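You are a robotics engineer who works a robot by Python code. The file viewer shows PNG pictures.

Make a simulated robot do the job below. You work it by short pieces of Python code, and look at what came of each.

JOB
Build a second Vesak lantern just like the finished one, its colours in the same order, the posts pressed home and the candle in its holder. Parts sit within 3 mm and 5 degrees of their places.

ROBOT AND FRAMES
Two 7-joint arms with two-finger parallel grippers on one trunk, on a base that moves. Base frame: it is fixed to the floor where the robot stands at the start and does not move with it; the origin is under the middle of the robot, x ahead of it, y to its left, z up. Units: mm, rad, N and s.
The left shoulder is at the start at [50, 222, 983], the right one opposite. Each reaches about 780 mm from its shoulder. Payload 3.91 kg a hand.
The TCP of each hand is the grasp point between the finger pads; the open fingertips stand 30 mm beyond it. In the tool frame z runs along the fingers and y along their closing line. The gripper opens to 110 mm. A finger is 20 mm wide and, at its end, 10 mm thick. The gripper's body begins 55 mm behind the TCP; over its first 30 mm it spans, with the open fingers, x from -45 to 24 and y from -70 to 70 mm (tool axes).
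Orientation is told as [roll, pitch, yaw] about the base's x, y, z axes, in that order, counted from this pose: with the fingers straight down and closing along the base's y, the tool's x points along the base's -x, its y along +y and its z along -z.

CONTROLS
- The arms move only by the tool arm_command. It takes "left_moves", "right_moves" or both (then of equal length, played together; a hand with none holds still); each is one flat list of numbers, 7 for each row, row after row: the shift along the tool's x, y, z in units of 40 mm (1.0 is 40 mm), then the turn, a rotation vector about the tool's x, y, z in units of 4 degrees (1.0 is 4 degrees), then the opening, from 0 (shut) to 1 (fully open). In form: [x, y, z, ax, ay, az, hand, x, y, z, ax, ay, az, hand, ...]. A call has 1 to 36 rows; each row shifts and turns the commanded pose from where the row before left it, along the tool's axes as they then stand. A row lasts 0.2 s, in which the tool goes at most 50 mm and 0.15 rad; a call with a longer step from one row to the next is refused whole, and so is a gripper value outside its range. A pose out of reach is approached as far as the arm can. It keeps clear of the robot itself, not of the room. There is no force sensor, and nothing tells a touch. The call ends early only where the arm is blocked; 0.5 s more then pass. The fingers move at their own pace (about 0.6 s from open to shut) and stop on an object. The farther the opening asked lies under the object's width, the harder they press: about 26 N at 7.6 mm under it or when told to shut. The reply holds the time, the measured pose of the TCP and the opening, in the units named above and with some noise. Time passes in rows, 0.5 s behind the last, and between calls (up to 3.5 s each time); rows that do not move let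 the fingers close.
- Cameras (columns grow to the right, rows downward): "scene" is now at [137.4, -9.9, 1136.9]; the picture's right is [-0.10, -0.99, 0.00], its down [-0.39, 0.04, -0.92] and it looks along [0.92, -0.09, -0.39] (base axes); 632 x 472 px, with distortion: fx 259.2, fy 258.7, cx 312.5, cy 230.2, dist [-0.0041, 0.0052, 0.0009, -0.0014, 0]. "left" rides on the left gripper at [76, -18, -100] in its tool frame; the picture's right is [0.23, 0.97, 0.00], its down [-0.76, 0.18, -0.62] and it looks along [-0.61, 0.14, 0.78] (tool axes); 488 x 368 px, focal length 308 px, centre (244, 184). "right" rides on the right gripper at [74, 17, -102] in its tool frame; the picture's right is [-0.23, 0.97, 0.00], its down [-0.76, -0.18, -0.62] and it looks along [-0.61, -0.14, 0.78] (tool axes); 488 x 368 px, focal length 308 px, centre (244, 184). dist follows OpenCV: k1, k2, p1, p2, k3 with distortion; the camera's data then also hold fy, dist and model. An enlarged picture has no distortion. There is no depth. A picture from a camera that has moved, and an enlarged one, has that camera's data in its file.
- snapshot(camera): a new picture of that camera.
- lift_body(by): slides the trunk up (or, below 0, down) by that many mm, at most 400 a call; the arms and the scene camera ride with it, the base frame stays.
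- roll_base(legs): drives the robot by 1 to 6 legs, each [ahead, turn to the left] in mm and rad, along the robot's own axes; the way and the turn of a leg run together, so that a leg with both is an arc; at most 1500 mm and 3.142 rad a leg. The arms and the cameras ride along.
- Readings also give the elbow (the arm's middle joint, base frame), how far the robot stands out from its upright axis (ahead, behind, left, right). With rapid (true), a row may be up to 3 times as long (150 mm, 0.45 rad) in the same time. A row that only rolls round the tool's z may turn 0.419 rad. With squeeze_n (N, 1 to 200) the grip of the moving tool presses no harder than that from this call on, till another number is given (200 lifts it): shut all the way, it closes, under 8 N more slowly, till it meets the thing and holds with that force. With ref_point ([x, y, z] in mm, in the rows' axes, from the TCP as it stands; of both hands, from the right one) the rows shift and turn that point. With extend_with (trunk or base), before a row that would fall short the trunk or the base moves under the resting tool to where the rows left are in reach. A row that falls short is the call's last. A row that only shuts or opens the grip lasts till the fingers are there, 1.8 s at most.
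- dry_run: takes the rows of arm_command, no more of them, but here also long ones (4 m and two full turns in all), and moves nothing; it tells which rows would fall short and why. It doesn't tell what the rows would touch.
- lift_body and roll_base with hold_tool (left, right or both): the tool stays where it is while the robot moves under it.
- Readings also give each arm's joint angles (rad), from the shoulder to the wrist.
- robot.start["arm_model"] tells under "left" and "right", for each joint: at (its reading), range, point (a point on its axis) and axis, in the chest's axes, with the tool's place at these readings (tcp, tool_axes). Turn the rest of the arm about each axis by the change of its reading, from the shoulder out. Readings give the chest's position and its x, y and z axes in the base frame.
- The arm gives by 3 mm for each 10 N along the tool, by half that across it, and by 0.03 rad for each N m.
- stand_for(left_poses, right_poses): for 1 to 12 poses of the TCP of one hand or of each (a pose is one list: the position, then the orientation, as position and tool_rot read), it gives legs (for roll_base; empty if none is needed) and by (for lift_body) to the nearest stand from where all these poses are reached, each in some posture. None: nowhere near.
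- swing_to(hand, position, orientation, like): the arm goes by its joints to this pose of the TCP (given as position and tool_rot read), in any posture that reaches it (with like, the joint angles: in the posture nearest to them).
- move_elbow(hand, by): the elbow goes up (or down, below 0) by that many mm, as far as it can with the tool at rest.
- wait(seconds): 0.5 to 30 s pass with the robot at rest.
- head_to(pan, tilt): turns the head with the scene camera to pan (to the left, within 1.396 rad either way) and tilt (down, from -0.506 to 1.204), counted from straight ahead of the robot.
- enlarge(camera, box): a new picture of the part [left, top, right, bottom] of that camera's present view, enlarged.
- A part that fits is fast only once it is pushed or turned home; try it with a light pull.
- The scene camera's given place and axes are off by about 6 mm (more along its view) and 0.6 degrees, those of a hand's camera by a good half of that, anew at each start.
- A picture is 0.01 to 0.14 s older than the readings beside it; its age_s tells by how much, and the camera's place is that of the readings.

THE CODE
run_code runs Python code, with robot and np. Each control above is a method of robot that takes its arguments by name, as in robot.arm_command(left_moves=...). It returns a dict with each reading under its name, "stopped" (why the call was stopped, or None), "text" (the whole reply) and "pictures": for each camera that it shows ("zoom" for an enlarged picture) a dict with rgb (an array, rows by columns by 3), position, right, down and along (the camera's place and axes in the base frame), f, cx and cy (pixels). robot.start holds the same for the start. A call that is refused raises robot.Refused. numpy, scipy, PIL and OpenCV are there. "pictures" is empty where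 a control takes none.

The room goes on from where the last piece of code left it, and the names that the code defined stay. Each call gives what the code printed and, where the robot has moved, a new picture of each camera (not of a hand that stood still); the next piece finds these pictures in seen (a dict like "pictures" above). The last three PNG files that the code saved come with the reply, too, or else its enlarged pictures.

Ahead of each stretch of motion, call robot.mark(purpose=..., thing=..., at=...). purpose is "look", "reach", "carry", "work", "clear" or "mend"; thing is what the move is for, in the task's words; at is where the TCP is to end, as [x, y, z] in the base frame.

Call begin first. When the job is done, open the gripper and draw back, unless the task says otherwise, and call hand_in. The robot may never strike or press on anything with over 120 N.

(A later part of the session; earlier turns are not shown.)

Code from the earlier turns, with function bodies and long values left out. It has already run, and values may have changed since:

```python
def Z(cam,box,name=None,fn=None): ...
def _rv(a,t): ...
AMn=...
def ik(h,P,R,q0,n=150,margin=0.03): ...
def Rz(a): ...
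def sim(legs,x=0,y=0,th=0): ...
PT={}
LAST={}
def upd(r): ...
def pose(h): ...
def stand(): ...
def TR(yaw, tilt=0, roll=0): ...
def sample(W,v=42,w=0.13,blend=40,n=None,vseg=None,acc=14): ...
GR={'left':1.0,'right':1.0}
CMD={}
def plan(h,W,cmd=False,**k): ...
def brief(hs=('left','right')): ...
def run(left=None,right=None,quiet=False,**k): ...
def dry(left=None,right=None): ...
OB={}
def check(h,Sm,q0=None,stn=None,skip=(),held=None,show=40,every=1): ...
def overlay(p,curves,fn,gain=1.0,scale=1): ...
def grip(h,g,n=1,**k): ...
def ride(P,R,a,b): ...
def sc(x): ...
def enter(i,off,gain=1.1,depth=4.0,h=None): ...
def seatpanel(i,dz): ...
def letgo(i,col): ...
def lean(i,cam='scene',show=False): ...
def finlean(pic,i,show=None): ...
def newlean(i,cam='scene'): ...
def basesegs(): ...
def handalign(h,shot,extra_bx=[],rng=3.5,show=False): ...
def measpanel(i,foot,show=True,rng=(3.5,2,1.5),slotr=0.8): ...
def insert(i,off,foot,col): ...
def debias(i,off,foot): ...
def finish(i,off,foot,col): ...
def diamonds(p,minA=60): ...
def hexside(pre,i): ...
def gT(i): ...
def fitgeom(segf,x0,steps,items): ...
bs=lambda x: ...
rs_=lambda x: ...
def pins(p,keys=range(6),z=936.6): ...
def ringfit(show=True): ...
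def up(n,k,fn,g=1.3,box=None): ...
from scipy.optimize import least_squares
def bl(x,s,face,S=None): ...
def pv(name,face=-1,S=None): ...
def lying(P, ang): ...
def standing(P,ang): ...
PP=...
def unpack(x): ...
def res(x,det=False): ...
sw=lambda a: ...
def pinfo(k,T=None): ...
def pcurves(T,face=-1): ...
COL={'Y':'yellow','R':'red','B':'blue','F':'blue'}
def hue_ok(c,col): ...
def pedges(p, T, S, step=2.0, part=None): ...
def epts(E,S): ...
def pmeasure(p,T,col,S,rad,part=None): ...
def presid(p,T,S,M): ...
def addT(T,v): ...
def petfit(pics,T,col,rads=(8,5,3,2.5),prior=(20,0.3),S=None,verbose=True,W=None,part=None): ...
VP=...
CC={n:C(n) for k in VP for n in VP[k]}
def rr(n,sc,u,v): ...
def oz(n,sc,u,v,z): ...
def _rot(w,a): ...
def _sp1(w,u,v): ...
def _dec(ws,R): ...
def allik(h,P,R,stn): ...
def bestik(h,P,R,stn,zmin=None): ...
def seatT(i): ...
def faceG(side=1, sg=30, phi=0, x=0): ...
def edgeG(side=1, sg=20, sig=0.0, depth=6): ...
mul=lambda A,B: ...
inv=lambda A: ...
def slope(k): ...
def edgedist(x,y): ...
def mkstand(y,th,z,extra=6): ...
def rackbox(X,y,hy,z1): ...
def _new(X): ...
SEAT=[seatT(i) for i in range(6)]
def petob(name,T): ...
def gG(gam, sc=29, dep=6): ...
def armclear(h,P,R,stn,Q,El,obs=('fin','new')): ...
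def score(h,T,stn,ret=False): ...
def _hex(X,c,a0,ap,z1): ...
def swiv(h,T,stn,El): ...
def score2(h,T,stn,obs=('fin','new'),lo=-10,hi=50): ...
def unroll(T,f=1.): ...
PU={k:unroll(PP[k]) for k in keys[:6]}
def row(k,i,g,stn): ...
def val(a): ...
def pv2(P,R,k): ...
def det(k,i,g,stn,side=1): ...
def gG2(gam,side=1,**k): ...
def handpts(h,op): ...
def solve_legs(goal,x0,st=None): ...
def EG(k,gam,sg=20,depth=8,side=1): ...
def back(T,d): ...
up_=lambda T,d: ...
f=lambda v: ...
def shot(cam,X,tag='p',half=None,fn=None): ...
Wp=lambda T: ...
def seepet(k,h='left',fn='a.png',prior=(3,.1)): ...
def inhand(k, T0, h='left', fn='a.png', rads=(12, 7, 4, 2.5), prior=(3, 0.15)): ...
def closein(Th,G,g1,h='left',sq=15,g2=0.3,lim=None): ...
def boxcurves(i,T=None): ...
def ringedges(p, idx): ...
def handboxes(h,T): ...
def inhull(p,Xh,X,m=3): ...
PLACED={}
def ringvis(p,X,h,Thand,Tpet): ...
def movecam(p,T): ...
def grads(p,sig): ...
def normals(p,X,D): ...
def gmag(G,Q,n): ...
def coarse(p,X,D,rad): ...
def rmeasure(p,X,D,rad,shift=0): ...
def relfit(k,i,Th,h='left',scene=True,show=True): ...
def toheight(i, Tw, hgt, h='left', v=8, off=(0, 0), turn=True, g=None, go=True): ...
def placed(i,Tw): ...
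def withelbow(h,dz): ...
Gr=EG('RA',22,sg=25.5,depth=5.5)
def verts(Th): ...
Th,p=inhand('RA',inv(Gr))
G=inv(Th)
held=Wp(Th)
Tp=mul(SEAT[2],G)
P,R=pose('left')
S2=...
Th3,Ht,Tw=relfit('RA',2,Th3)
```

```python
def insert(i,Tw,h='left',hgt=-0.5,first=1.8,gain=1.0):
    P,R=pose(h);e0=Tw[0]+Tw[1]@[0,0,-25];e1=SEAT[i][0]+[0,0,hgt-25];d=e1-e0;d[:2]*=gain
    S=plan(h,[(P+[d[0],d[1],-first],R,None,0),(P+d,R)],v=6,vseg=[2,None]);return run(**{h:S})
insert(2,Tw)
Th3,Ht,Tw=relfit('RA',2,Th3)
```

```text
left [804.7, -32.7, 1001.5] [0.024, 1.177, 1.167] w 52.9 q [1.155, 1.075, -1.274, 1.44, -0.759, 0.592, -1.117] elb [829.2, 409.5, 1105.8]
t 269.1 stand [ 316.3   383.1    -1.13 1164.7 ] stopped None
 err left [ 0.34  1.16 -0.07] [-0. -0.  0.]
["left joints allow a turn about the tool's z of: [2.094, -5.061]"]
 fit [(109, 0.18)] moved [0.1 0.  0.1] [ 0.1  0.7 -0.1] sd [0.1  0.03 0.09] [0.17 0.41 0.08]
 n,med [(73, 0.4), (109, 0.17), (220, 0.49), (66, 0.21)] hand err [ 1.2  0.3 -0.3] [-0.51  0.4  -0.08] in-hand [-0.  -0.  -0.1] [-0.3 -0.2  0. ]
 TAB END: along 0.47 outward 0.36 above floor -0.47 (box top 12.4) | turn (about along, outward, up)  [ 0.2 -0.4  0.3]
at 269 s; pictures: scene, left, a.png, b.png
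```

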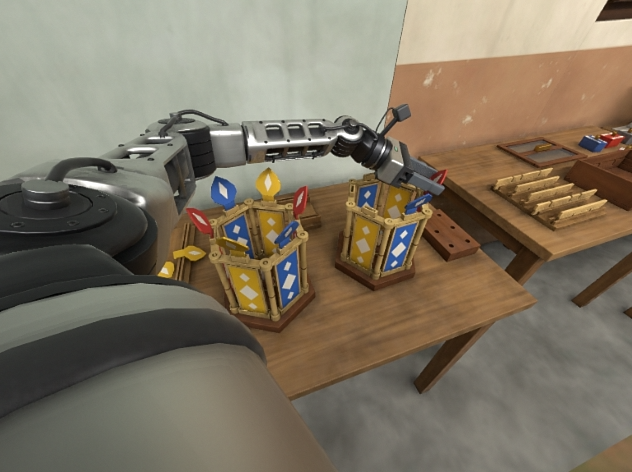

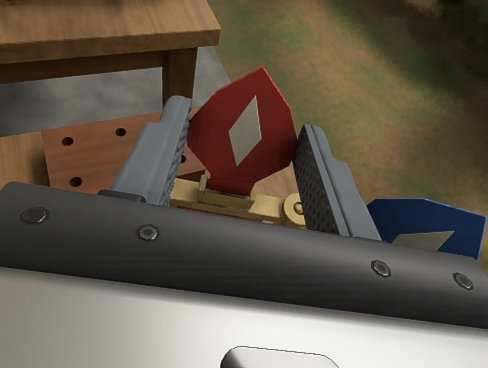

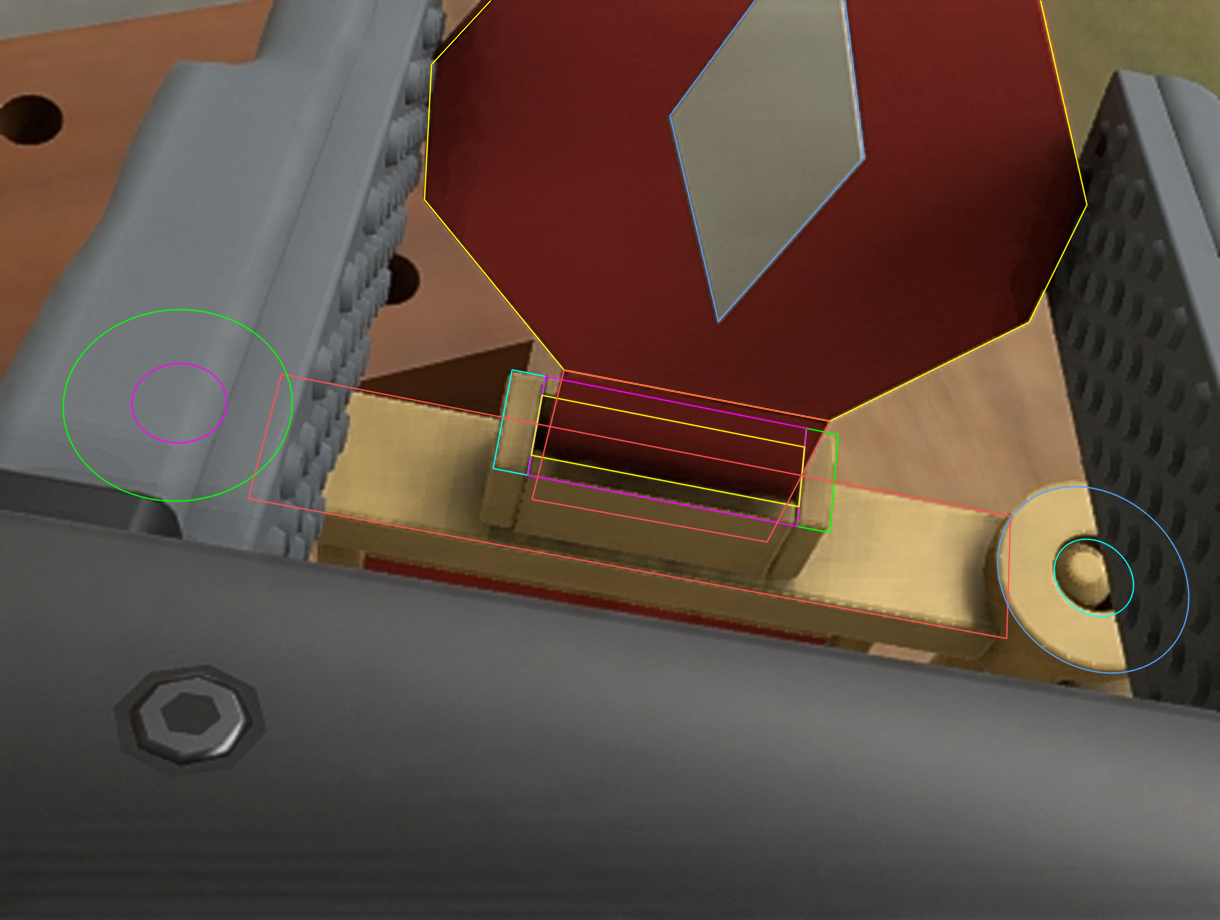

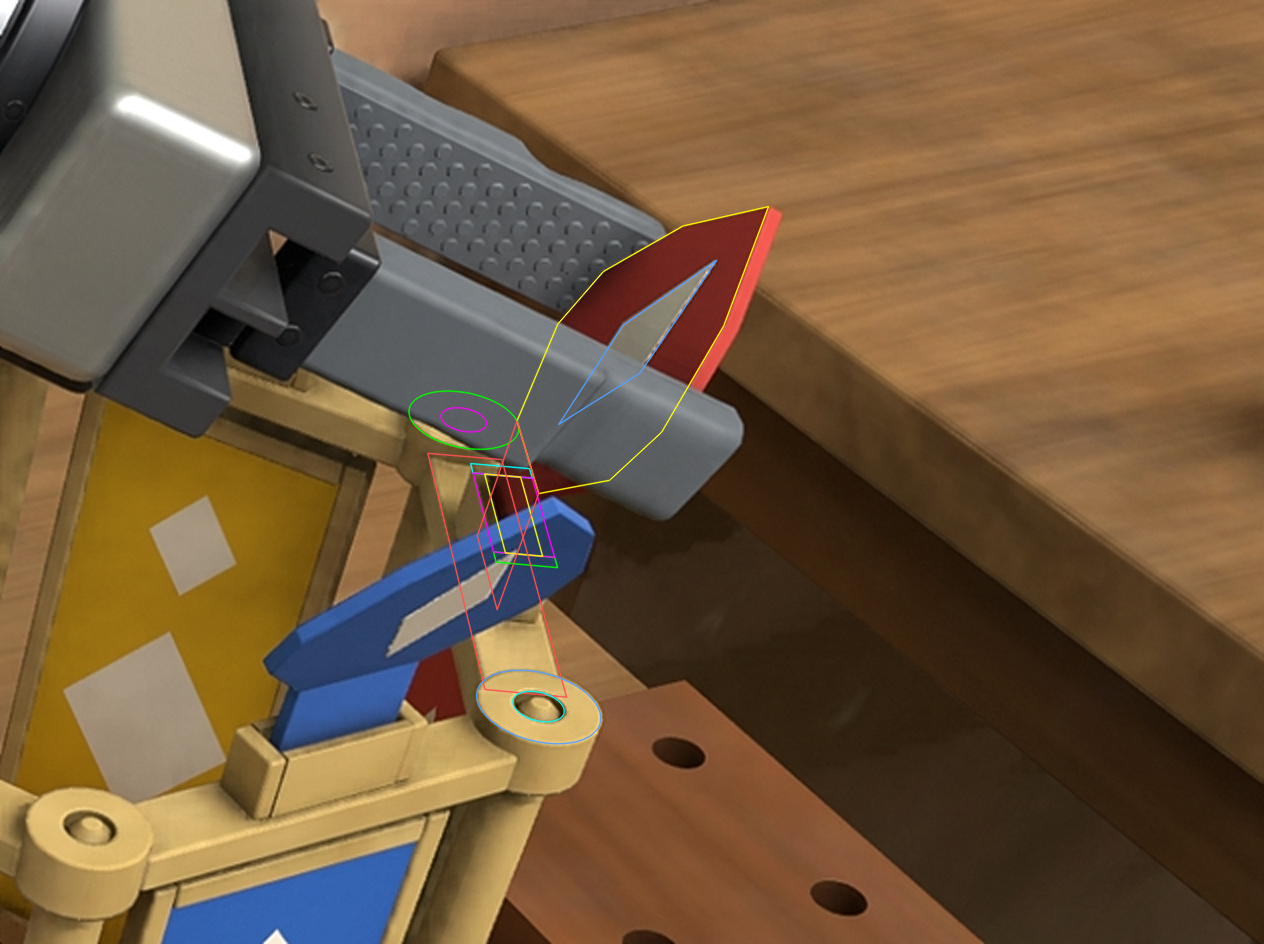

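```python
Tn=(Tw[0],Tw[1]);placed(2,mul(SEAT[2],(np.array([0,1.3,0]),_rv([1,0,0],-0.06))))
def fingclear(k,T,op,obs):
    X=handpts('left',op);X=np.vstack([X['fing'],X['body'],X['cam']])@T[1].T+T[0];return {o:round(float(OB[o](X).min()),1) for o in obs}
for gam in(25,32,40):
    for sg,dep in((22,4),(24,3),(20,4)):
        T=mul(PP['YB'],EG('YB',gam,sg,dep));X=handpts('left',.55)['fing']@T[1].T+T[0]
        print('YB',gam,sg,dep,fingclear('YB',T,.55,['YA','RB','BB','fin']),'floor',round(X[:,2].min()-752.7,1),'rail',round(float(rackbox(X,-50,7.7,766.7).min()),1),round(float(rackbox(X,50,7.7,766.7).min()),1))
for gam in(28,35):
    for sg,dep in((24,5),(26,4)):
        print('BB',gam,sg,dep,fingclear('BB',mul(PP['BB'],EG('BB',gam,sg,dep)),.57,['table','petrack']),fingclear('BB',mul(unroll(PP['BB'],.5),EG('BB',gam,sg,dep)),.57,['table','petrack']))
def sc3(h,T,stn,lo=-10,hi=50):
    d,Q,m,El=allik(h,*T,stn)
    if len(Q)==0: return '%d:far'%d
    ps=swiv(h,T,stn,El);fam=(Q[:,5]>0)&(ps>lo)&(ps<hi);mm=np.where(fam,m,-9);i=np.argmax(mm);return '%d:%.2f@%d'%(d,mm[i],ps[i])
for z in(1165,):
  for th in(-0.5,-0.35,-0.2,-0.05):
    for y in(230,280):
        stn=mkstand(y,th,z,6)
        L=[sc3('left',mul(T,EG('',g)),stn) for T,g in((PP['BB'],30),(SEAT[0],30),(PP['YB'],32),(SEAT[1],32),(PU['YA'],-3),(PP['RB'],10))]
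        Rr=[sc3('right',mul(SEAT[i],faceG(1,30,np.radians(f))),stn) for i,f in((4,0),(5,0),(5,-25),(5,25))]
        print(np.round(stn,2).tolist(),L,Rr)
```

```text
YB 25 22 4 {'YA': -0.3, 'RB': 29.6, 'BB': 3.3, 'fin': 49.1} floor 0.8 rail -0.2 9.3
YB 25 24 3 {'YA': 0.6, 'RB': 27.6, 'BB': 3.9, 'fin': 47.8} floor 1.5 rail -1.2 10.7
YB 25 20 4 {'YA': -0.2, 'RB': 31.6, 'BB': 3.4, 'fin': 50.2} floor 1.1 rail 1.1 8.1
YB 32 22 4 {'YA': 0.5, 'RB': 28.9, 'BB': 3.3, 'fin': 39.2} floor -0.3 rail -0.6 9.2
YB 32 24 3 {'YA': -0.3, 'RB': 27.2, 'BB': 4.6, 'fin': 37.9} floor 0.4 rail -1.7 10.6
YB 32 20 4 {'YA': -0.7, 'RB': 30.7, 'BB': 3.7, 'fin': 40.4} floor -0.0 rail 0.6 7.9
YB 40 22 4 {'YA': -0.4, 'RB': 26.3, 'BB': 3.9, 'fin': 29.5} floor -1.4 rail -1.0 9.1
YB 40 24 3 {'YA': 0.3, 'RB': 24.8, 'BB': 4.8, 'fin': 28.1} floor -0.8 rail -2.6 10.6
YB 40 20 4 {'YA': 0.1, 'RB': 28.2, 'BB': 3.5, 'fin': 30.7} floor -1.2 rail -0.1 7.8
BB 28 24 5 {'table': 2.2, 'petrack': 3.0} {'table': 4.4, 'petrack': 4.4}
BB 28 26 4 {'table': 2.0, 'petrack': 4.7} {'table': 4.2, 'petrack': 5.7}
BB 35 24 5 {'table': 1.6, 'petrack': 4.3} {'table': 3.8, 'petrack': 5.4}
BB 35 26 4 {'table': 1.3, 'petrack': 5.7} {'table': 3.6, 'petrack': 6.0}
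[333.42, 230.0, -0.5, 1165.0] ['598:far', '464:0.48@28', '469:1.00@25', '426:0.32@3', '526:0.87@20', '422:0.82@35'] ['488:0.19@2', '669:far', '598:far', '732:far']
[330.58, 280.0, -0.5, 1165.0] ['569:0.59@7', '507:0.42@16', '459:0.92@22', '464:0.38@17', '522:0.87@16', '409:0.78@12'] ['476:0.22@25', '659:far', '585:-0.24@3', '727:far']
[347.01, 230.0, -0.35, 1165.0] ['594:far', '488:0.38@19', '475:0.91@15', '449:0.37@9', '535:0.86@15', '426:0.84@20'] ['447:0.38@22', '626:far', '557:0.02@3', '688:far']
[344.17, 280.0, -0.35, 1165.0] ['567:0.62@7', '531:0.22@6', '467:0.87@17', '488:0.47@22', '533:0.82@11', '416:0.81@2'] ['433:0.37@25', '615:far', '542:0.18@-1', '682:far']
[365.42, 230.0, -0.2, 1165.0] ['592:far', '508:0.20@4', '481:0.88@11', '469:0.43@15', '544:0.81@10', '431:0.85@15'] ['401:0.53@32', '577:0.09@17', '510:0.28@25', '637:far']
[362.58, 280.0, -0.2, 1165.0] ['567:0.62@2', '551:-0.00@-8', '475:0.87@12', '508:0.32@-6', '543:0.81@11', '423:0.85@7'] ['384:0.53@30', '565:0.22@38', '493:0.39@30', '630:far']
[388.24, 230.0, -0.05, 1165.0] ['593:far', '522:0.02@-9', '487:0.86@11', '484:0.31@-8', '551:0.80@10', '436:0.86@10'] ['349:0.51@32', '523:0.32@41', '459:0.40@41', '581:-0.04@46']
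[385.4, 280.0, -0.05, 1165.0] ['568:0.60@-2', '566:-0.23@-8', '482:0.83@7', '522:0.12@-5', '552:0.79@10', '429:0.88@7'] ['330:0.43@30', '509:0.35@40', '439:0.43@35', '573:0.02@47']
at 269 s; pictures: none, as the robot has not moved
```

```python
def HO(pos,a,beta):
    P,R=standing(pos,np.radians(a));return P,R@_rv([1,0,0],-np.radians(beta))
def FG(phi=0,sg=30): return faceG(-1,sg,np.radians(phi))
print(FG()[1].round(2))
def chain(h,W,q,stn,tag,**k):
    S=sample(W);print(tag,end=': ');qs=[];qq=q;c=np.array([stn[0],stn[1],stn[3]]);Rs=Rz(stn[2]);rg=AMn[h]['rg']
    for P,R,g in S: qq=ik(h,Rs.T@(P-c),Rs.T@R,qq,margin=0)[0];qs.append(np.minimum(qq-rg[:,0],rg[:,1]-qq))
    qs=np.array(qs);i,j=np.unravel_index(qs.argmin(),qs.shape);print('margin %.2f q%d row %d'%(qs.min(),j+1,i),end=' ')
    return check(h,S,q,stn,**k),S[-1]
P,R=pose('left');PK0=(np.array([880,120,1115.]),TR(2.0,-0.55))
qP,_=chain('left',[(P,R,.6),(*back((P+[0,0,14],R),40),.6,20),(*PK0,.6)],np.array(LAST['left_joint angles']),stand(),'retreat',skip=('p2','new'))
def simall(stn,qP,beta=20,a=-105,hp=(780,170,1090),gBB=30):
    g=lambda T,o=.58:(T[0],T[1],o);ALL=('BB','YA','YB','RB','petrack','table','new')
    T0=ride(*PK0,stand(),stn);Tg=mul(unroll(PP['BB'],.5),EG('',gBB,25,5));Tp=mul(SEAT[0],EG('',gBB,25,5))
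    q,e=chain('left',[g(T0),g((np.array([890,690,1000.]),TR(4.3,0.2)))+(100,),g(back(Tg,110)),g(Tg)],qP,stn,'to BB',skip=ALL)
    q,e=chain('left',[e,g(up_(Tg,70)),g((np.array([930,520,1080.]),TR(4.4,0.0)))+(130,),g((np.array([930,150,1110.]),TR(3.6,-0.7)))+(130,),g(up_(Tp,70)),g(Tp)],q,stn,'to 0',skip=ALL)
    Ga=EG('',0,25,5);Tg=mul(PU['YA'],Ga)
    q,e=chain('left',[e,g(back(up_(Tp,20),45))+(20,),g((np.array([900,200,1120.]),TR(2.8,-0.5)))+(130,),g((np.array([975,480,1080.]),TR(1.9,0)))+(100,),g(back(Tg,110)),g(Tg)],q,stn,'to YA',skip=ALL)
    H=HO(hp,a,beta);Th_=mul(H,Ga)
    q,e=chain('left',[e,g(up_(Tg,70)),g((np.array([975,470,1060.]),TR(1.7,-0.1)))+(100,),g(Th_)],q,stn,'to HO',skip=ALL)
    qr=np.array(LAST['right_joint angles']);Tr=ride(*pose('right'),stand(),stn);Tf=mul(H,FG());Tp=mul(SEAT[4],FG())
    qr,er=chain('right',[g(Tr,1),g(back(Tf,70),.25),g(Tf,.2)],qr,stn,'R to HO',skip=ALL)
    qr,er=chain('right',[er,g(back(Tf,50),0),g(up_(Tp,60),0),g(Tp,0)],qr,stn,'R to 4',skip=ALL)
    Gy=EG('',32,20,3);Tg=mul(PP['YB'],Gy);Tp1=mul(SEAT[1],Gy)
    q,e=chain('left',[e,g(back(Th_,50)),g((np.array([900,500,1090.]),TR(0.9,-0.1)))+(100,),g(back(Tg,110)),g(Tg)],q,stn,'to YB',skip=ALL)
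    petob('p4',SEAT[4]);petob('p0',SEAT[0])
    q,e=chain('left',[e,g(up_(Tg,70)),g((np.array([940,500,1070.]),TR(1.0,-0.1)))+(100,),g((np.array([890,100,1120.]),TR(1.9,-0.7)))+(130,),g(up_(Tp1,70)),g(Tp1)],q,stn,'to 1',skip=ALL)
    Gr=EG('',10,25,4);Tg=mul(PP['RB'],Gr)
    q,e=chain('left',[e,g(back(up_(Tp1,25),40))+(20,),g((np.array([880,150,1130.]),TR(1.7,-0.5)))+(130,),g((np.array([840,530,1090.]),TR(0.6,0)))+(100,),g(back(Tg,110)),g(Tg)],q,stn,'to RB',skip=ALL)
    Th_=mul(H,Gr);q,e=chain('left',[e,g(up_(Tg,70)),g((np.array([830,530,1080.]),TR(0.6,-0.1)))+(100,),g(Th_)],q,stn,'to HO',skip=ALL)
    Tf=mul(H,FG(-20));Tp5=mul(SEAT[5],FG(-20))
    qr,er=chain('right',[er,g(back(Tp,60),.2),g(back(Tf,70),.25),g(Tf,.2)],qr,stn,'R to HO',skip=ALL+('p4',))
    qr,er=chain('right',[er,g(back(Tf,50),0),g((np.array([800,90,1120.]),TR(-1.9)),0),g(up_(Tp5,60),0),g(Tp5,0)],qr,stn,'R to 5',skip=ALL)
    OB.pop('p4');OB.pop('p0')
simall(mkstand(285,-0.35,1165,6),qP)
```

```text
[[ 1.   -0.   -0.  ]
 [-0.   -0.91 -0.42]
 [ 0.    0.42 -0.91]]
retreat: margin 0.61 q6 row 12 rows 12 unreach [] q end [ 1.78  1.35 -1.43  1.82 -1.68  1.39  0.46] elbow [ 831.72  483.68 1184.67]
  near: [((11.7), 'fing', 'p3', 0), ((24.6), 'body', 'p3', 0), ((25.3), 'fore', 'fin', 0), ((32.0), 'upper', 'fin', 0)]
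to BB: margin 0.34 q6 row 14 rows 24 unreach [] q end [ 0.99  1.24 -1.79  0.75 -0.4   1.17  1.1 ] elbow [ 649.43  702.76 1097.68]
  near: []
to 0: margin 0.15 q2 row 25 rows 25 unreach [] q end [ 1.67 -0.25 -2.01  0.98 -2.28  1.43  1.86] elbow [ 701.74  293.61 1184.77]
  near: [((21.2), 'wrist', 'p3', 25), ((23.1), 'body', 'p2', 25), ((23.3), 'fore', 'p3', 25), ((35.9), 'fing', 'fin', 13), ((38.0), 'body', 'p3', 25)]
to YA: margin 0.15 q2 row 0 rows 24 unreach [] q end [ 1.33  0.8  -1.88  0.98 -1.53  1.15 -0.85] elbow [ 735.65  592.23 1106.42]
  near: [((21.2), 'wrist', 'p3', 0), ((23.1), 'body', 'p2', 0), ((23.3), 'fore', 'p3', 0), ((35.4), 'body', 'p3', 1)]
to HO: margin 0.44 q6 row 8 rows 18 unreach [] q end [ 1.45  0.91 -1.37  1.86 -0.78  0.72 -0.9 ] elbow [ 729.37  617.13 1145.39]
  near: [((21.7), 'fing', 'fin', 10)]
R to HO: margin 0.00 q6 row 0 rows 11 unreach [] q end [ 1.54  0.54 -1.2   1.6  -1.15  1.27 -2.16] elbow [ 516.33 -160.7  1165.37]
  near: []
R to 4: margin 0.27 q6 row 20 rows 23 unreach [] q end [ 1.78  0.15 -1.71  1.62 -1.75  1.66  0.49] elbow [ 579.25  -64.79 1225.25]
  near: []
to YB: margin 0.21 q6 row 12 rows 21 unreach [] q end [ 1.25  1.17 -1.8   1.46 -1.94  0.99 -1.63] elbow [ 676.69  683.44 1117.96]
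  near: [((17.9), 'cam', 'fin', 17)]
to 1: margin 0.28 q6 row 9 rows 24 unreach [] q end [ 1.5   0.13 -1.68  1.32 -2.44  0.69  1.03] elbow [ 752.06  392.01 1141.18]
  near: [((10.7), 'fing', 'p0', 24), ((12.4), 'fing', 'p2', 24), ((19.3), 'wrist', 'p4', 24), ((21.9), 'body', 'p3', 24), ((24.5), 'fore', 'p4', 24), ((28.5), 'fing', 'fin', 11), ((30.4), 'body', 'p0', 24), ((32.0), 'cam', 'fin', 4), ((32.4), 'body', 'p4', 24), ((32.8), 'body', 'p2', 24)]
to RB: margin 0.21 q6 row 17 rows 26 unreach [] q end [ 1.37  1.32 -2.03  1.73 -1.79  0.91 -1.94] elbow [ 647.37  712.64 1138.28]
  near: [((10.7), 'fing', 'p0', 0), ((12.4), 'fing', 'p2', 0), ((19.3), 'wrist', 'p4', 0), ((21.9), 'body', 'p3', 0), ((24.5), 'fore', 'p4', 0), ((30.4), 'body', 'p0', 0), ((31.6), 'body', 'p4', 1), ((32.8), 'body', 'p2', 0)]
to HO: margin 0.23 q6 row 9 rows 19 unreach [] q end [ 1.71  0.87 -1.58  1.84 -0.81  0.77 -0.78] elbow [ 733.83  606.97 1192.9 ]
  near: [((39.6), 'fing', 'fin', 11)]
R to HO: margin 0.27 q6 row 3 rows 25 unreach [] q end [ 1.51  0.34 -1.13  1.21 -0.97  1.64 -2.37] elbow [ 556.54 -115.29 1156.76]
  near: []
R to 5: margin 0.10 q2 row 31 rows 33 unreach [] q end [ 1.81 -0.3  -1.98  0.79 -1.58  1.62  1.04] elbow [ 607.41   63.83 1222.19]
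  near: [((28.8), 'body', 'fin', 33)]
at 269 s; pictures: none, as the robot has not moved
```

```python
robot.mark(purpose='clear',thing='red petal',at=[880,120,1115])
grip('left',0.58)
Th3,Ht,Tw=relfit('RA',2,Th3,show=False);placed(2,Tw)
P,R=pose('left');S=plan('left',[(*back((P+[0,0,14],R),40),.58,20),(*PK0,.58)],vseg=[20]);check('left',S)
r=dry(left=S)
if r['text'].startswith('every'): run(left=S)
x,y,th,z=stand();SX=mkstand(287,-0.33,z,7);print(SX)
f=lambda v:np.r_[(sim([(25,v[0]),(v[1],0),(0,v[2]),(v[3],0)],x,y,th)-SX[:3])*[1,1,300],(v[3]-26)]
v=least_squares(f,[-.3,60,1.1,25]).x;print(v)
for L in([(25,v[0])],[(25,v[0]),(v[1],0)]): a=sim(L,x,y,th);print(a,edgedist(*a[:2]))
```

```text
left width 63.6 stopped None
 fit [(114, 0.15)] moved [2.1 0.2 0.8] [ 0.5 -3.1  0.5] sd [0.05 0.03 0.09] [0.18 0.35 0.08]
 n,med [(118, 0.35), (114, 0.15), (208, 0.51), (63, 0.24)] hand err [ 2.  -0.2 -0.9] [-0.45  0.39 -0.57] in-hand [ 0.  -0.  -0.1] [ 0.1  0.2 -0. ]
 TAB END: along 0.41 outward 0.37 above floor -0.38 (box top 12.4) | turn (about along, outward, up)  [-2.7  0.2  0.1]
rows 13 unreach [] q end [ 1.77  1.35 -1.43  1.82 -1.68  1.4   0.46] elbow [ 831.76  483.51 1184.17]
  near: [((2.3), 'fing', 'p2', 0), ((11.6), 'fing', 'p3', 0), ((23.6), 'body', 'p3', 0), ((24.5), 'fore', 'fin', 0), ((27.6), 'fing', 'new', 0), ((30.4), 'body', 'new', 0), ((31.6), 'upper', 'fin', 0)]
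every row is in reach
left [882.1, 119.0, 1115.7] [0.0, 0.55, 1.993] w 63.6 q [1.714, 1.346, -1.358, 1.81, -1.691, 1.408, 0.445] elb [831.6, 483.5, 1181.0]
t 272.7 stand [ 316.4   383.     -1.13 1164.6 ] stopped None
 err left [ 2.1 -1.   0.7] [-0.  -0.  -0.4]
["left joints allow a turn about the tool's z of: [3.316, -2.443]"]
(np.float64(344.952067487807), 287, -0.33, 1164.6)
[-0.47 63.37  1.26 26.  ]
[321.63 358.78  -1.59] 238.35882807161263
[320.35 295.43  -1.59] 243.21980054503442
at 273 s; pictures: scene, left, 875_zoom.png, 877_zoom.png, 879_zoom.png
```

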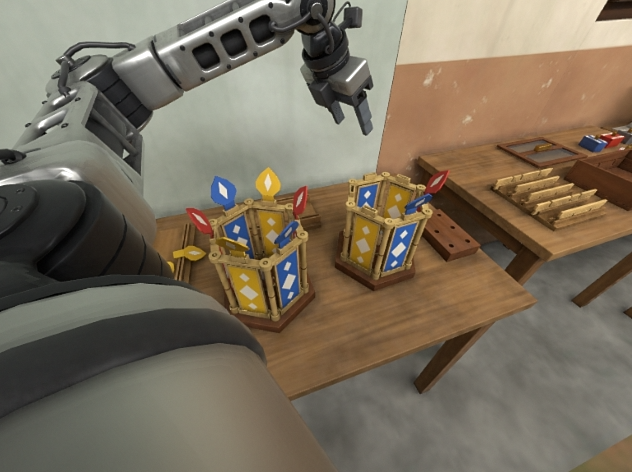

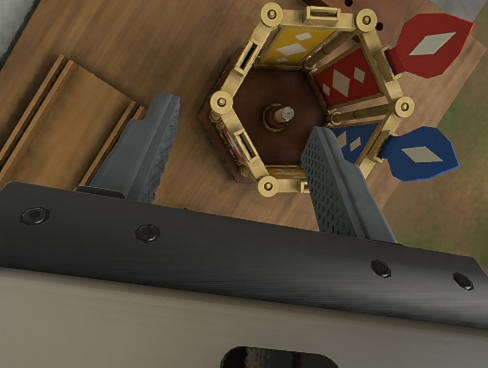

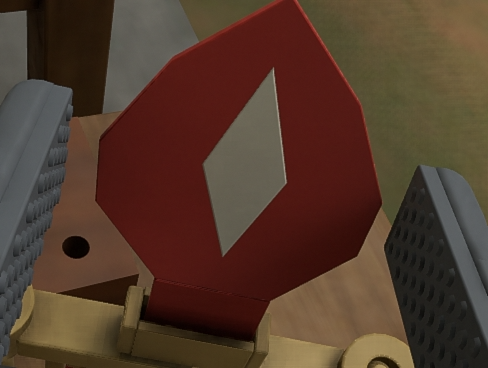

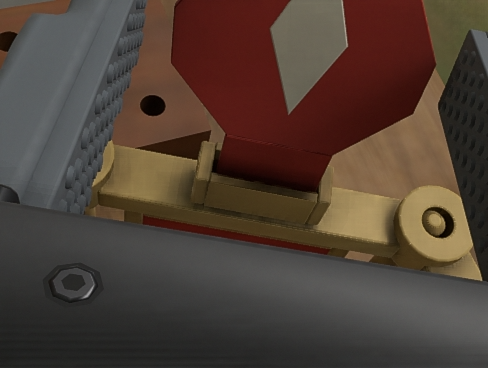

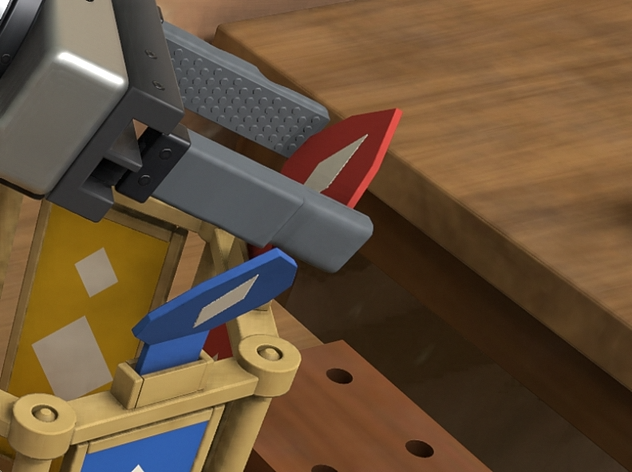

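```python
f=lambda v:np.r_[(sim([(25,v[0]),(v[1],0),(0,v[2]),(v[3],0)],x,y,th)-SX[:3])*[1,1,300],(v[3]-32)]
v=least_squares(f,[-.3,60,1.1,25]).x;legs=[[25.,float(v[0])],[float(v[1]),0.],[0.,float(v[2])],[float(v[3]),0.]];print(legs)
robot.mark(purpose='reach',thing='blue petal',at=[879,680,780])
r=upd(robot.roll_base(legs=legs));brief();print(edgedist(*stand()[:2]))
r=upd(robot.head_to(pan=0.33,tilt=0.72))
```

```text
[[25.0, -0.5424667479116894], [61.600205268309956, 0.0], [0.0, 1.338220466375521], [32.0, 0.0]]
left [930.2, 491.0, 1116.1] [-0.001, 0.548, 2.776] w 63.6 q [1.712, 1.346, -1.354, 1.813, -1.696, 1.412, 0.454] elb [641.2, 719.2, 1180.9]
right [614.1, -11.8, 1192.2] [-0.001, 0.0, -0.352] w 110.1 q [1.934, 0.787, -1.253, 1.869, -1.115, 2.021, -1.911] elb [437.9, -198.1, 1250.2]
t 279.4 stand [ 341.2   287.7    -0.35 1164.3 ] stopped None
222.84669481882412
at 281 s; pictures: scene, right, left
```

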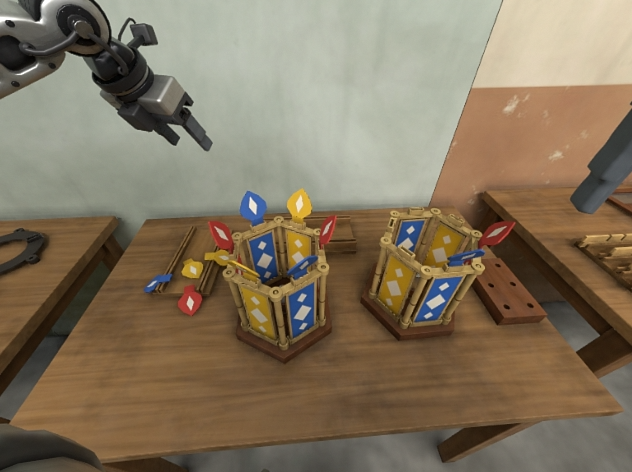

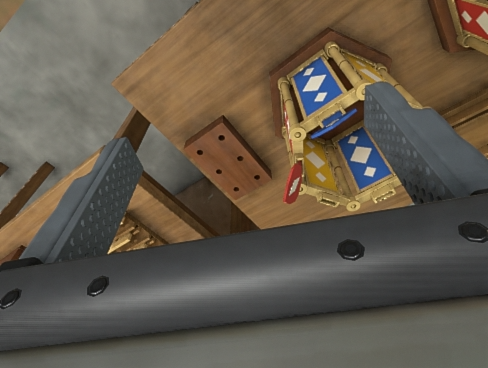

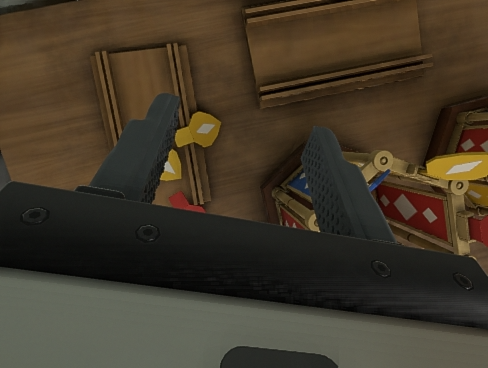

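```python
pr=shot('right',np.array([PT['K%d'%i]*[1,1,0]+[0,0,950] for i in range(6)]),'ring')
overlay(pr,sum([boxcurves(i)[:3]+boxcurves(i)[5:6] for i in range(6)],[])+pcurves(PLACED[2])+pcurves(PLACED[3]),'a.png',1.1,2.5)
ps=shot('scene',np.vstack([Wp(PP[k]) for k in('BB','RB','YB','YA')]),'pet')
for k in('BB','RB','YB'): print(k,end='');T=petfit([CC[n] for n in VP[k]]+[ps],PP[k],COL[k[0]],rads=(4,2.5))
overlay(ps,sum([pcurves(PP[k]) for k in('BB','RB','YB','YA')],[]),'b.png',1.2,2)
Gb=EG('',32,25,5);Tg=mul(unroll(PP['BB'],.5),Gb);Tl=back(Tg,45)
S1=plan('left',[(np.array([895,700,990.]),TR(4.3,0.25),.58,100),(*back(Tg,110),.58,50),(*Tl,.58)]);q=check('left',S1,skip=('BB',))
S1b=plan('left',[(np.array([895,700,990.]),TR(4.3,0.25),.58,100),(*back(Tg,110),.58,50),(*Tl,.58),(*Tg,.58)]);q=check('left',S1b,skip=('BB',));dry(left=S1b);
```

```text
BB fit [(136, 0.28), (104, 0.39), (97, 0.2), (138, 0.5)] moved [-0.2 -0.6  0.3] [ 0.1  0.2 -0. ] sd [0.08 0.11 0.1 ] [0.08 0.11 0.11]
RB fit [(129, 0.32), (138, 0.29), (138, 0.33), (138, 0.95)] moved [-0.3 -0.5  0.5] [-0.   0.3  0.2] sd [0.08 0.08 0.11] [0.2  0.14 0.1 ]
YB fit [(132, 0.22), (133, 0.2), (91, 0.16), (129, 0.19), (116, 0.59)] moved [-0.1 -0.2  0.2] [0.1 0.3 0.1] sd [0.07 0.06 0.08] [0.16 0.13 0.06]
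rows 23 unreach [] q end [ 0.96  1.29 -1.66  0.7  -0.47  1.3   1.11] elbow [ 639.05  713.94 1104.93]
  near: [((39.2), 'fing', 'table', 23)]
rows 24 unreach [] q end [ 0.9   1.22 -1.66  0.7  -0.42  1.21  1.09] elbow [ 646.81  703.   1088.19]
  near: [((3.5), 'fing', 'table', 24), ((5.2), 'fing', 'petrack', 24), ((39.3), 'cam', 'table', 24)]
every row is in reach
at 281 s; pictures: scene, a.png, b.png
```

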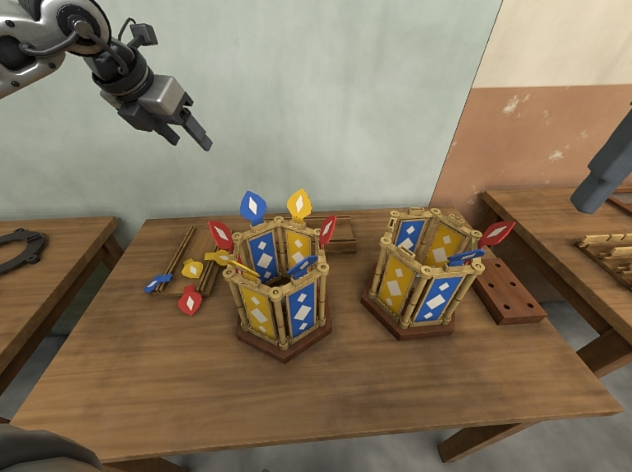

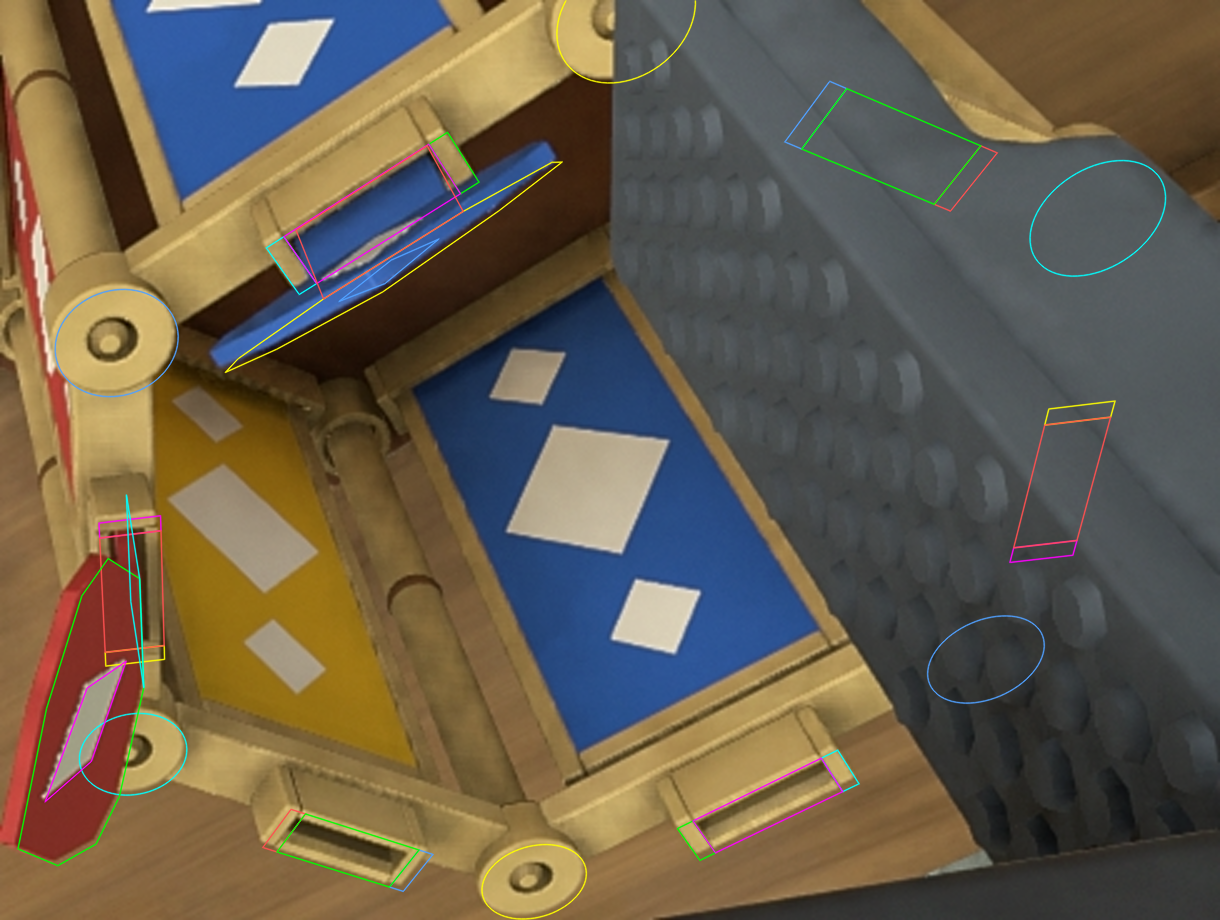

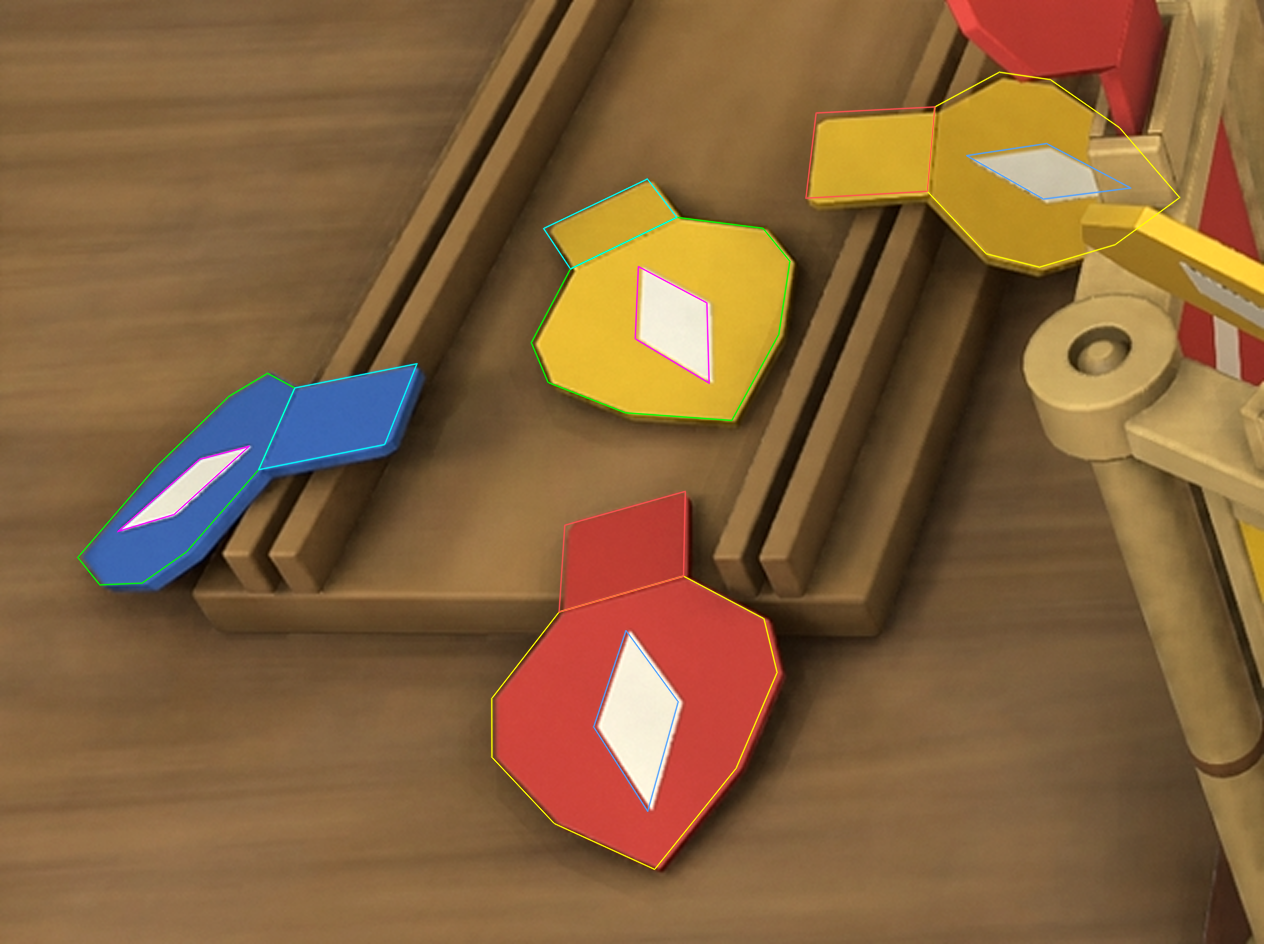

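```python
robot.mark(purpose='reach',thing='blue petal',at=[float(a) for a in Tg[0].round()])
run(left=S1);Tb,p=seepet('BB');pinfo('BB',Tb);pinfo('BB')
```

```text
left [878.4, 705.1, 812.3] [-0.069, -0.655, -1.388] w 63.6 q [0.962, 1.286, -1.658, 0.677, -0.464, 1.318, 1.096] elb [642.3, 712.7, 1102.6]
t 286.4 stand [ 343.2   286.4    -0.35 1163.2 ] stopped None
 err left [2.75 0.38 0.21] [-0.26 -0.01 -0.35]
["left joints allow a turn about the tool's z of: [4.189, -1.92]"]
 fit [(138, 0.25)] moved [-0.6 -0.7  0.1] [-0.1 -0.4 -0.1] sd [0.03 0.15 0.08] [0.1  0.19 0.09]
BB [882.7 640.4 769.2] tabdir -81.1 tab rise 5.7 roll -5.9 | under: tip [872.5 688.6 738.5] 2+- 752.0 757.5 tab end 769.0 771.4
BB [883.3 641.2 769.1] tabdir -81.0 tab rise 5.5 roll -6.2 | under: tip [872.8 689.3 738.6] 2+- 751.8 757.6 tab end 768.7 771.3
at 286 s; pictures: scene, left, a.png
```

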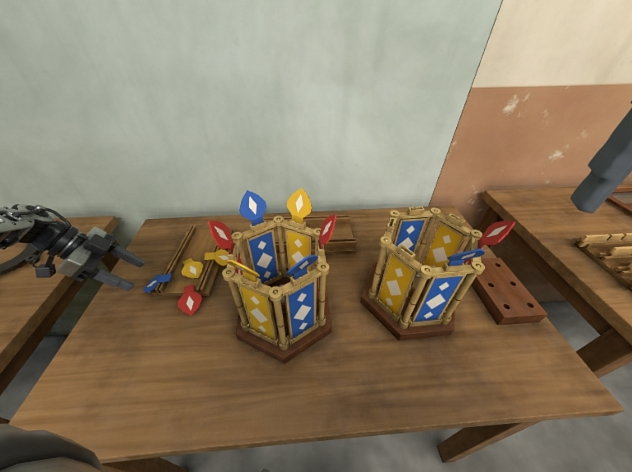

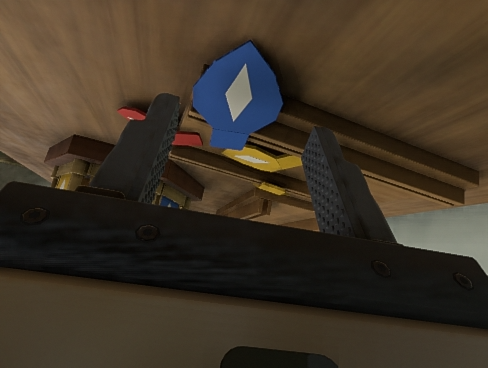

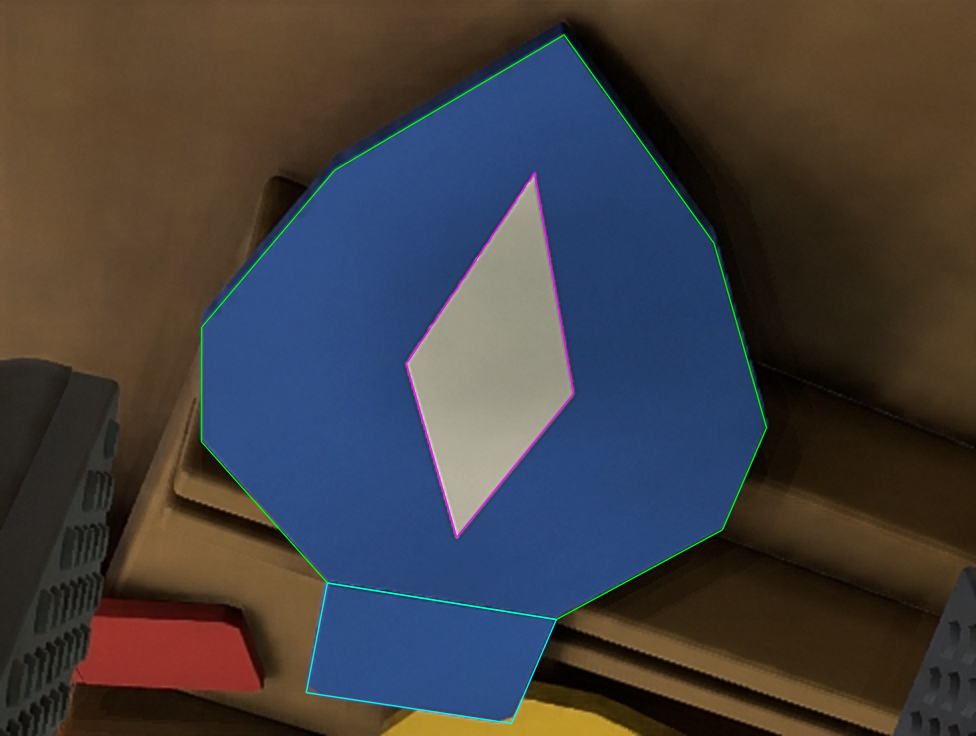

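```python
OB.pop('BB');Gb=EG('',32,24,5);Tg=mul(unroll(Tb,.5),Gb)
S=plan('left',[(*back(Tg,20),.58,20),(*back(Tg,1),.58)],v=20);q=check('left',S)
run(left=S);Th,p=inhand('BB',mul(inv(Tg),Tb));verts(Th)
```

```text
rows 4 unreach [] q end [ 0.9   1.24 -1.66  0.73 -0.42  1.21  1.09] elbow [ 645.83  704.76 1090.05]
  near: [((4.9), 'fing', 'table', 4), ((5.9), 'fing', 'petrack', 4)]
left [875.5, 677.5, 777.6] [-0.067, -0.649, -1.379] w 63.6 q [0.897, 1.25, -1.656, 0.745, -0.433, 1.192, 1.103] elb [645.8, 706.0, 1091.5]
t 287.6 stand [ 343.3   286.4    -0.35 1163.2 ] stopped None
 err left [-1.8   1.01 -0.01] [0.25 0.16 0.33]
["left joints allow a turn about the tool's z of: [4.189, -1.92]"]
 fit [(122, 0.29)] moved [-2.4  0.5  1.2] [ 0.3 -0.5  0.3] sd [0.08 0.04 0.12] [0.15 0.11 0.08]
contact vertices in tool [array([-11.7,  26.8,  28.6]), array([ 0.2, 27.5, 27.4]), array([-13. , -25.2,  26.3]), array([ -1.1, -26.4,  24.9])]
at 288 s; pictures: scene, left, a.png
```

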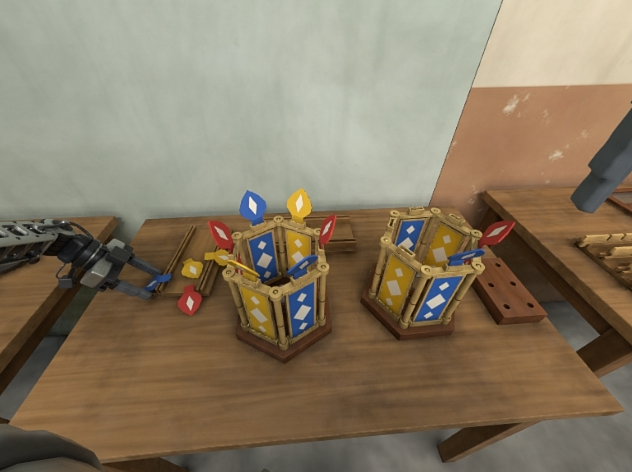

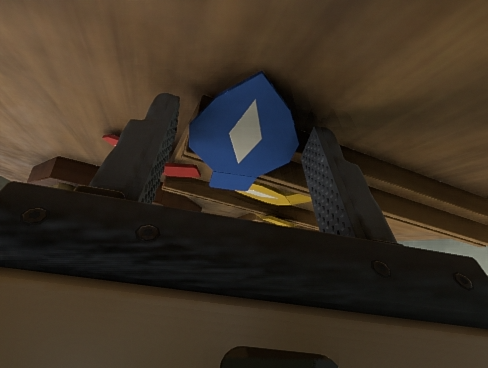

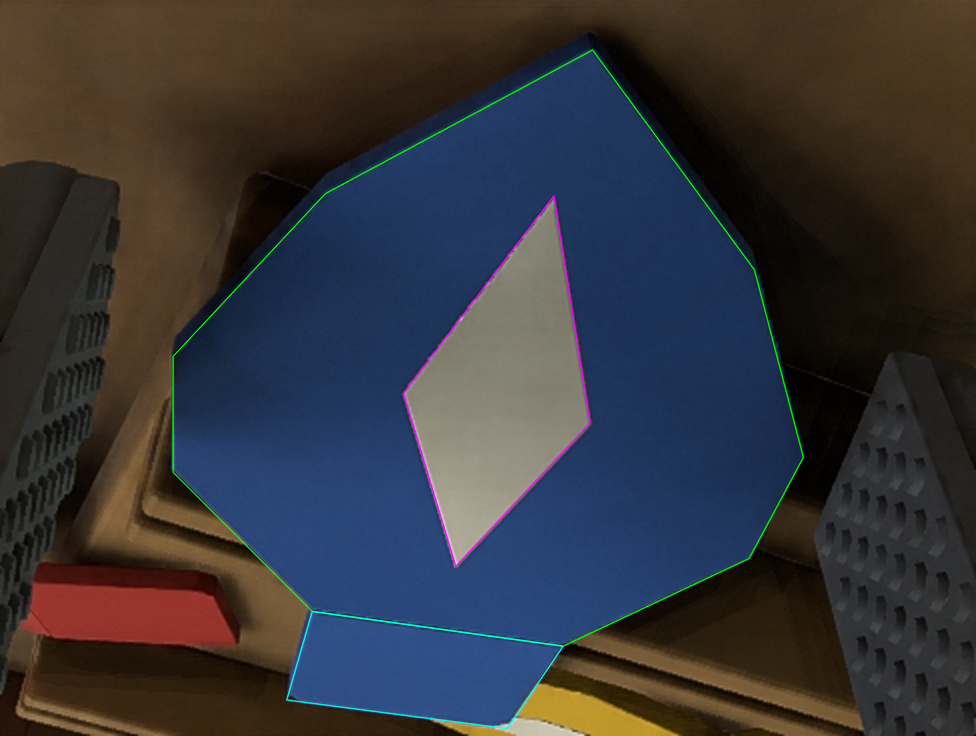

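```python
def closed(d,g1,h='left',sq=15,g2=0.3):
    d=np.array(d,float);rows=[*(d/40*.6),0,0,0,(GR[h]+g1)/2,*(d/40*.4),0,0,0,g1,0,0,0,0,0,0,g1,0,0,0,0,0,0,g2]
    r=upd(robot.arm_command(**{h+'_moves':[float(a) for a in rows]},squeeze_n=sq));GR[h]=g2;CMD[h]=pose(h);print('width',LAST[h+'_width'],r['stopped'])
closed([-2.0,0.5,3.0],0.54)
Th,p=inhand('BB',(Th[0]+[2,-.5,-3],Th[1]));verts(Th)
G=inv(Th);held=Wp(Th);Tp=mul(SEAT[0],G);P,R=pose('left')
S2=plan('left',[(P+[0,3,70],R,None,40),(np.array([930,540,1085.]),TR(4.4,0.0),None,120),(np.array([930,170,1120.]),TR(3.6,-0.7),None,130),(*up_(Tp,70),None,40),(*up_(Tp,23),None)],vseg=[30,None,None,None,22]);q=check('left',S2,held=held,skip=('petrack','table'))
r=dry(left=S2)
```

```text
width 52.8 None
 fit [(124, 0.38)] moved [-0.6  0.1  0.2] [ 0.2 -0.1 -0.3] sd [0.09 0.04 0.13] [0.14 0.11 0.07]
contact vertices in tool [array([-10.2,  26.3,  26. ]), array([ 1.8, 27. , 24.7]), array([-11.7, -25.6,  23.4]), array([  0.2, -26.9,  22.1])]
rows 26 unreach [] q end [ 1.67 -0.17 -1.87  1.06 -2.36  1.45  1.77] elbow [ 714.11  312.25 1185.4 ]
  near: [((10.6), 'held', 'new', 26), ((21.3), 'held', 'YB', 0), ((27.1), 'held', 'fin', 13), ((35.7), 'held', 'RB', 0), ((38.6), 'body', 'p2', 26)]
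every row is in reach
at 289 s; pictures: scene, left, a.png
```

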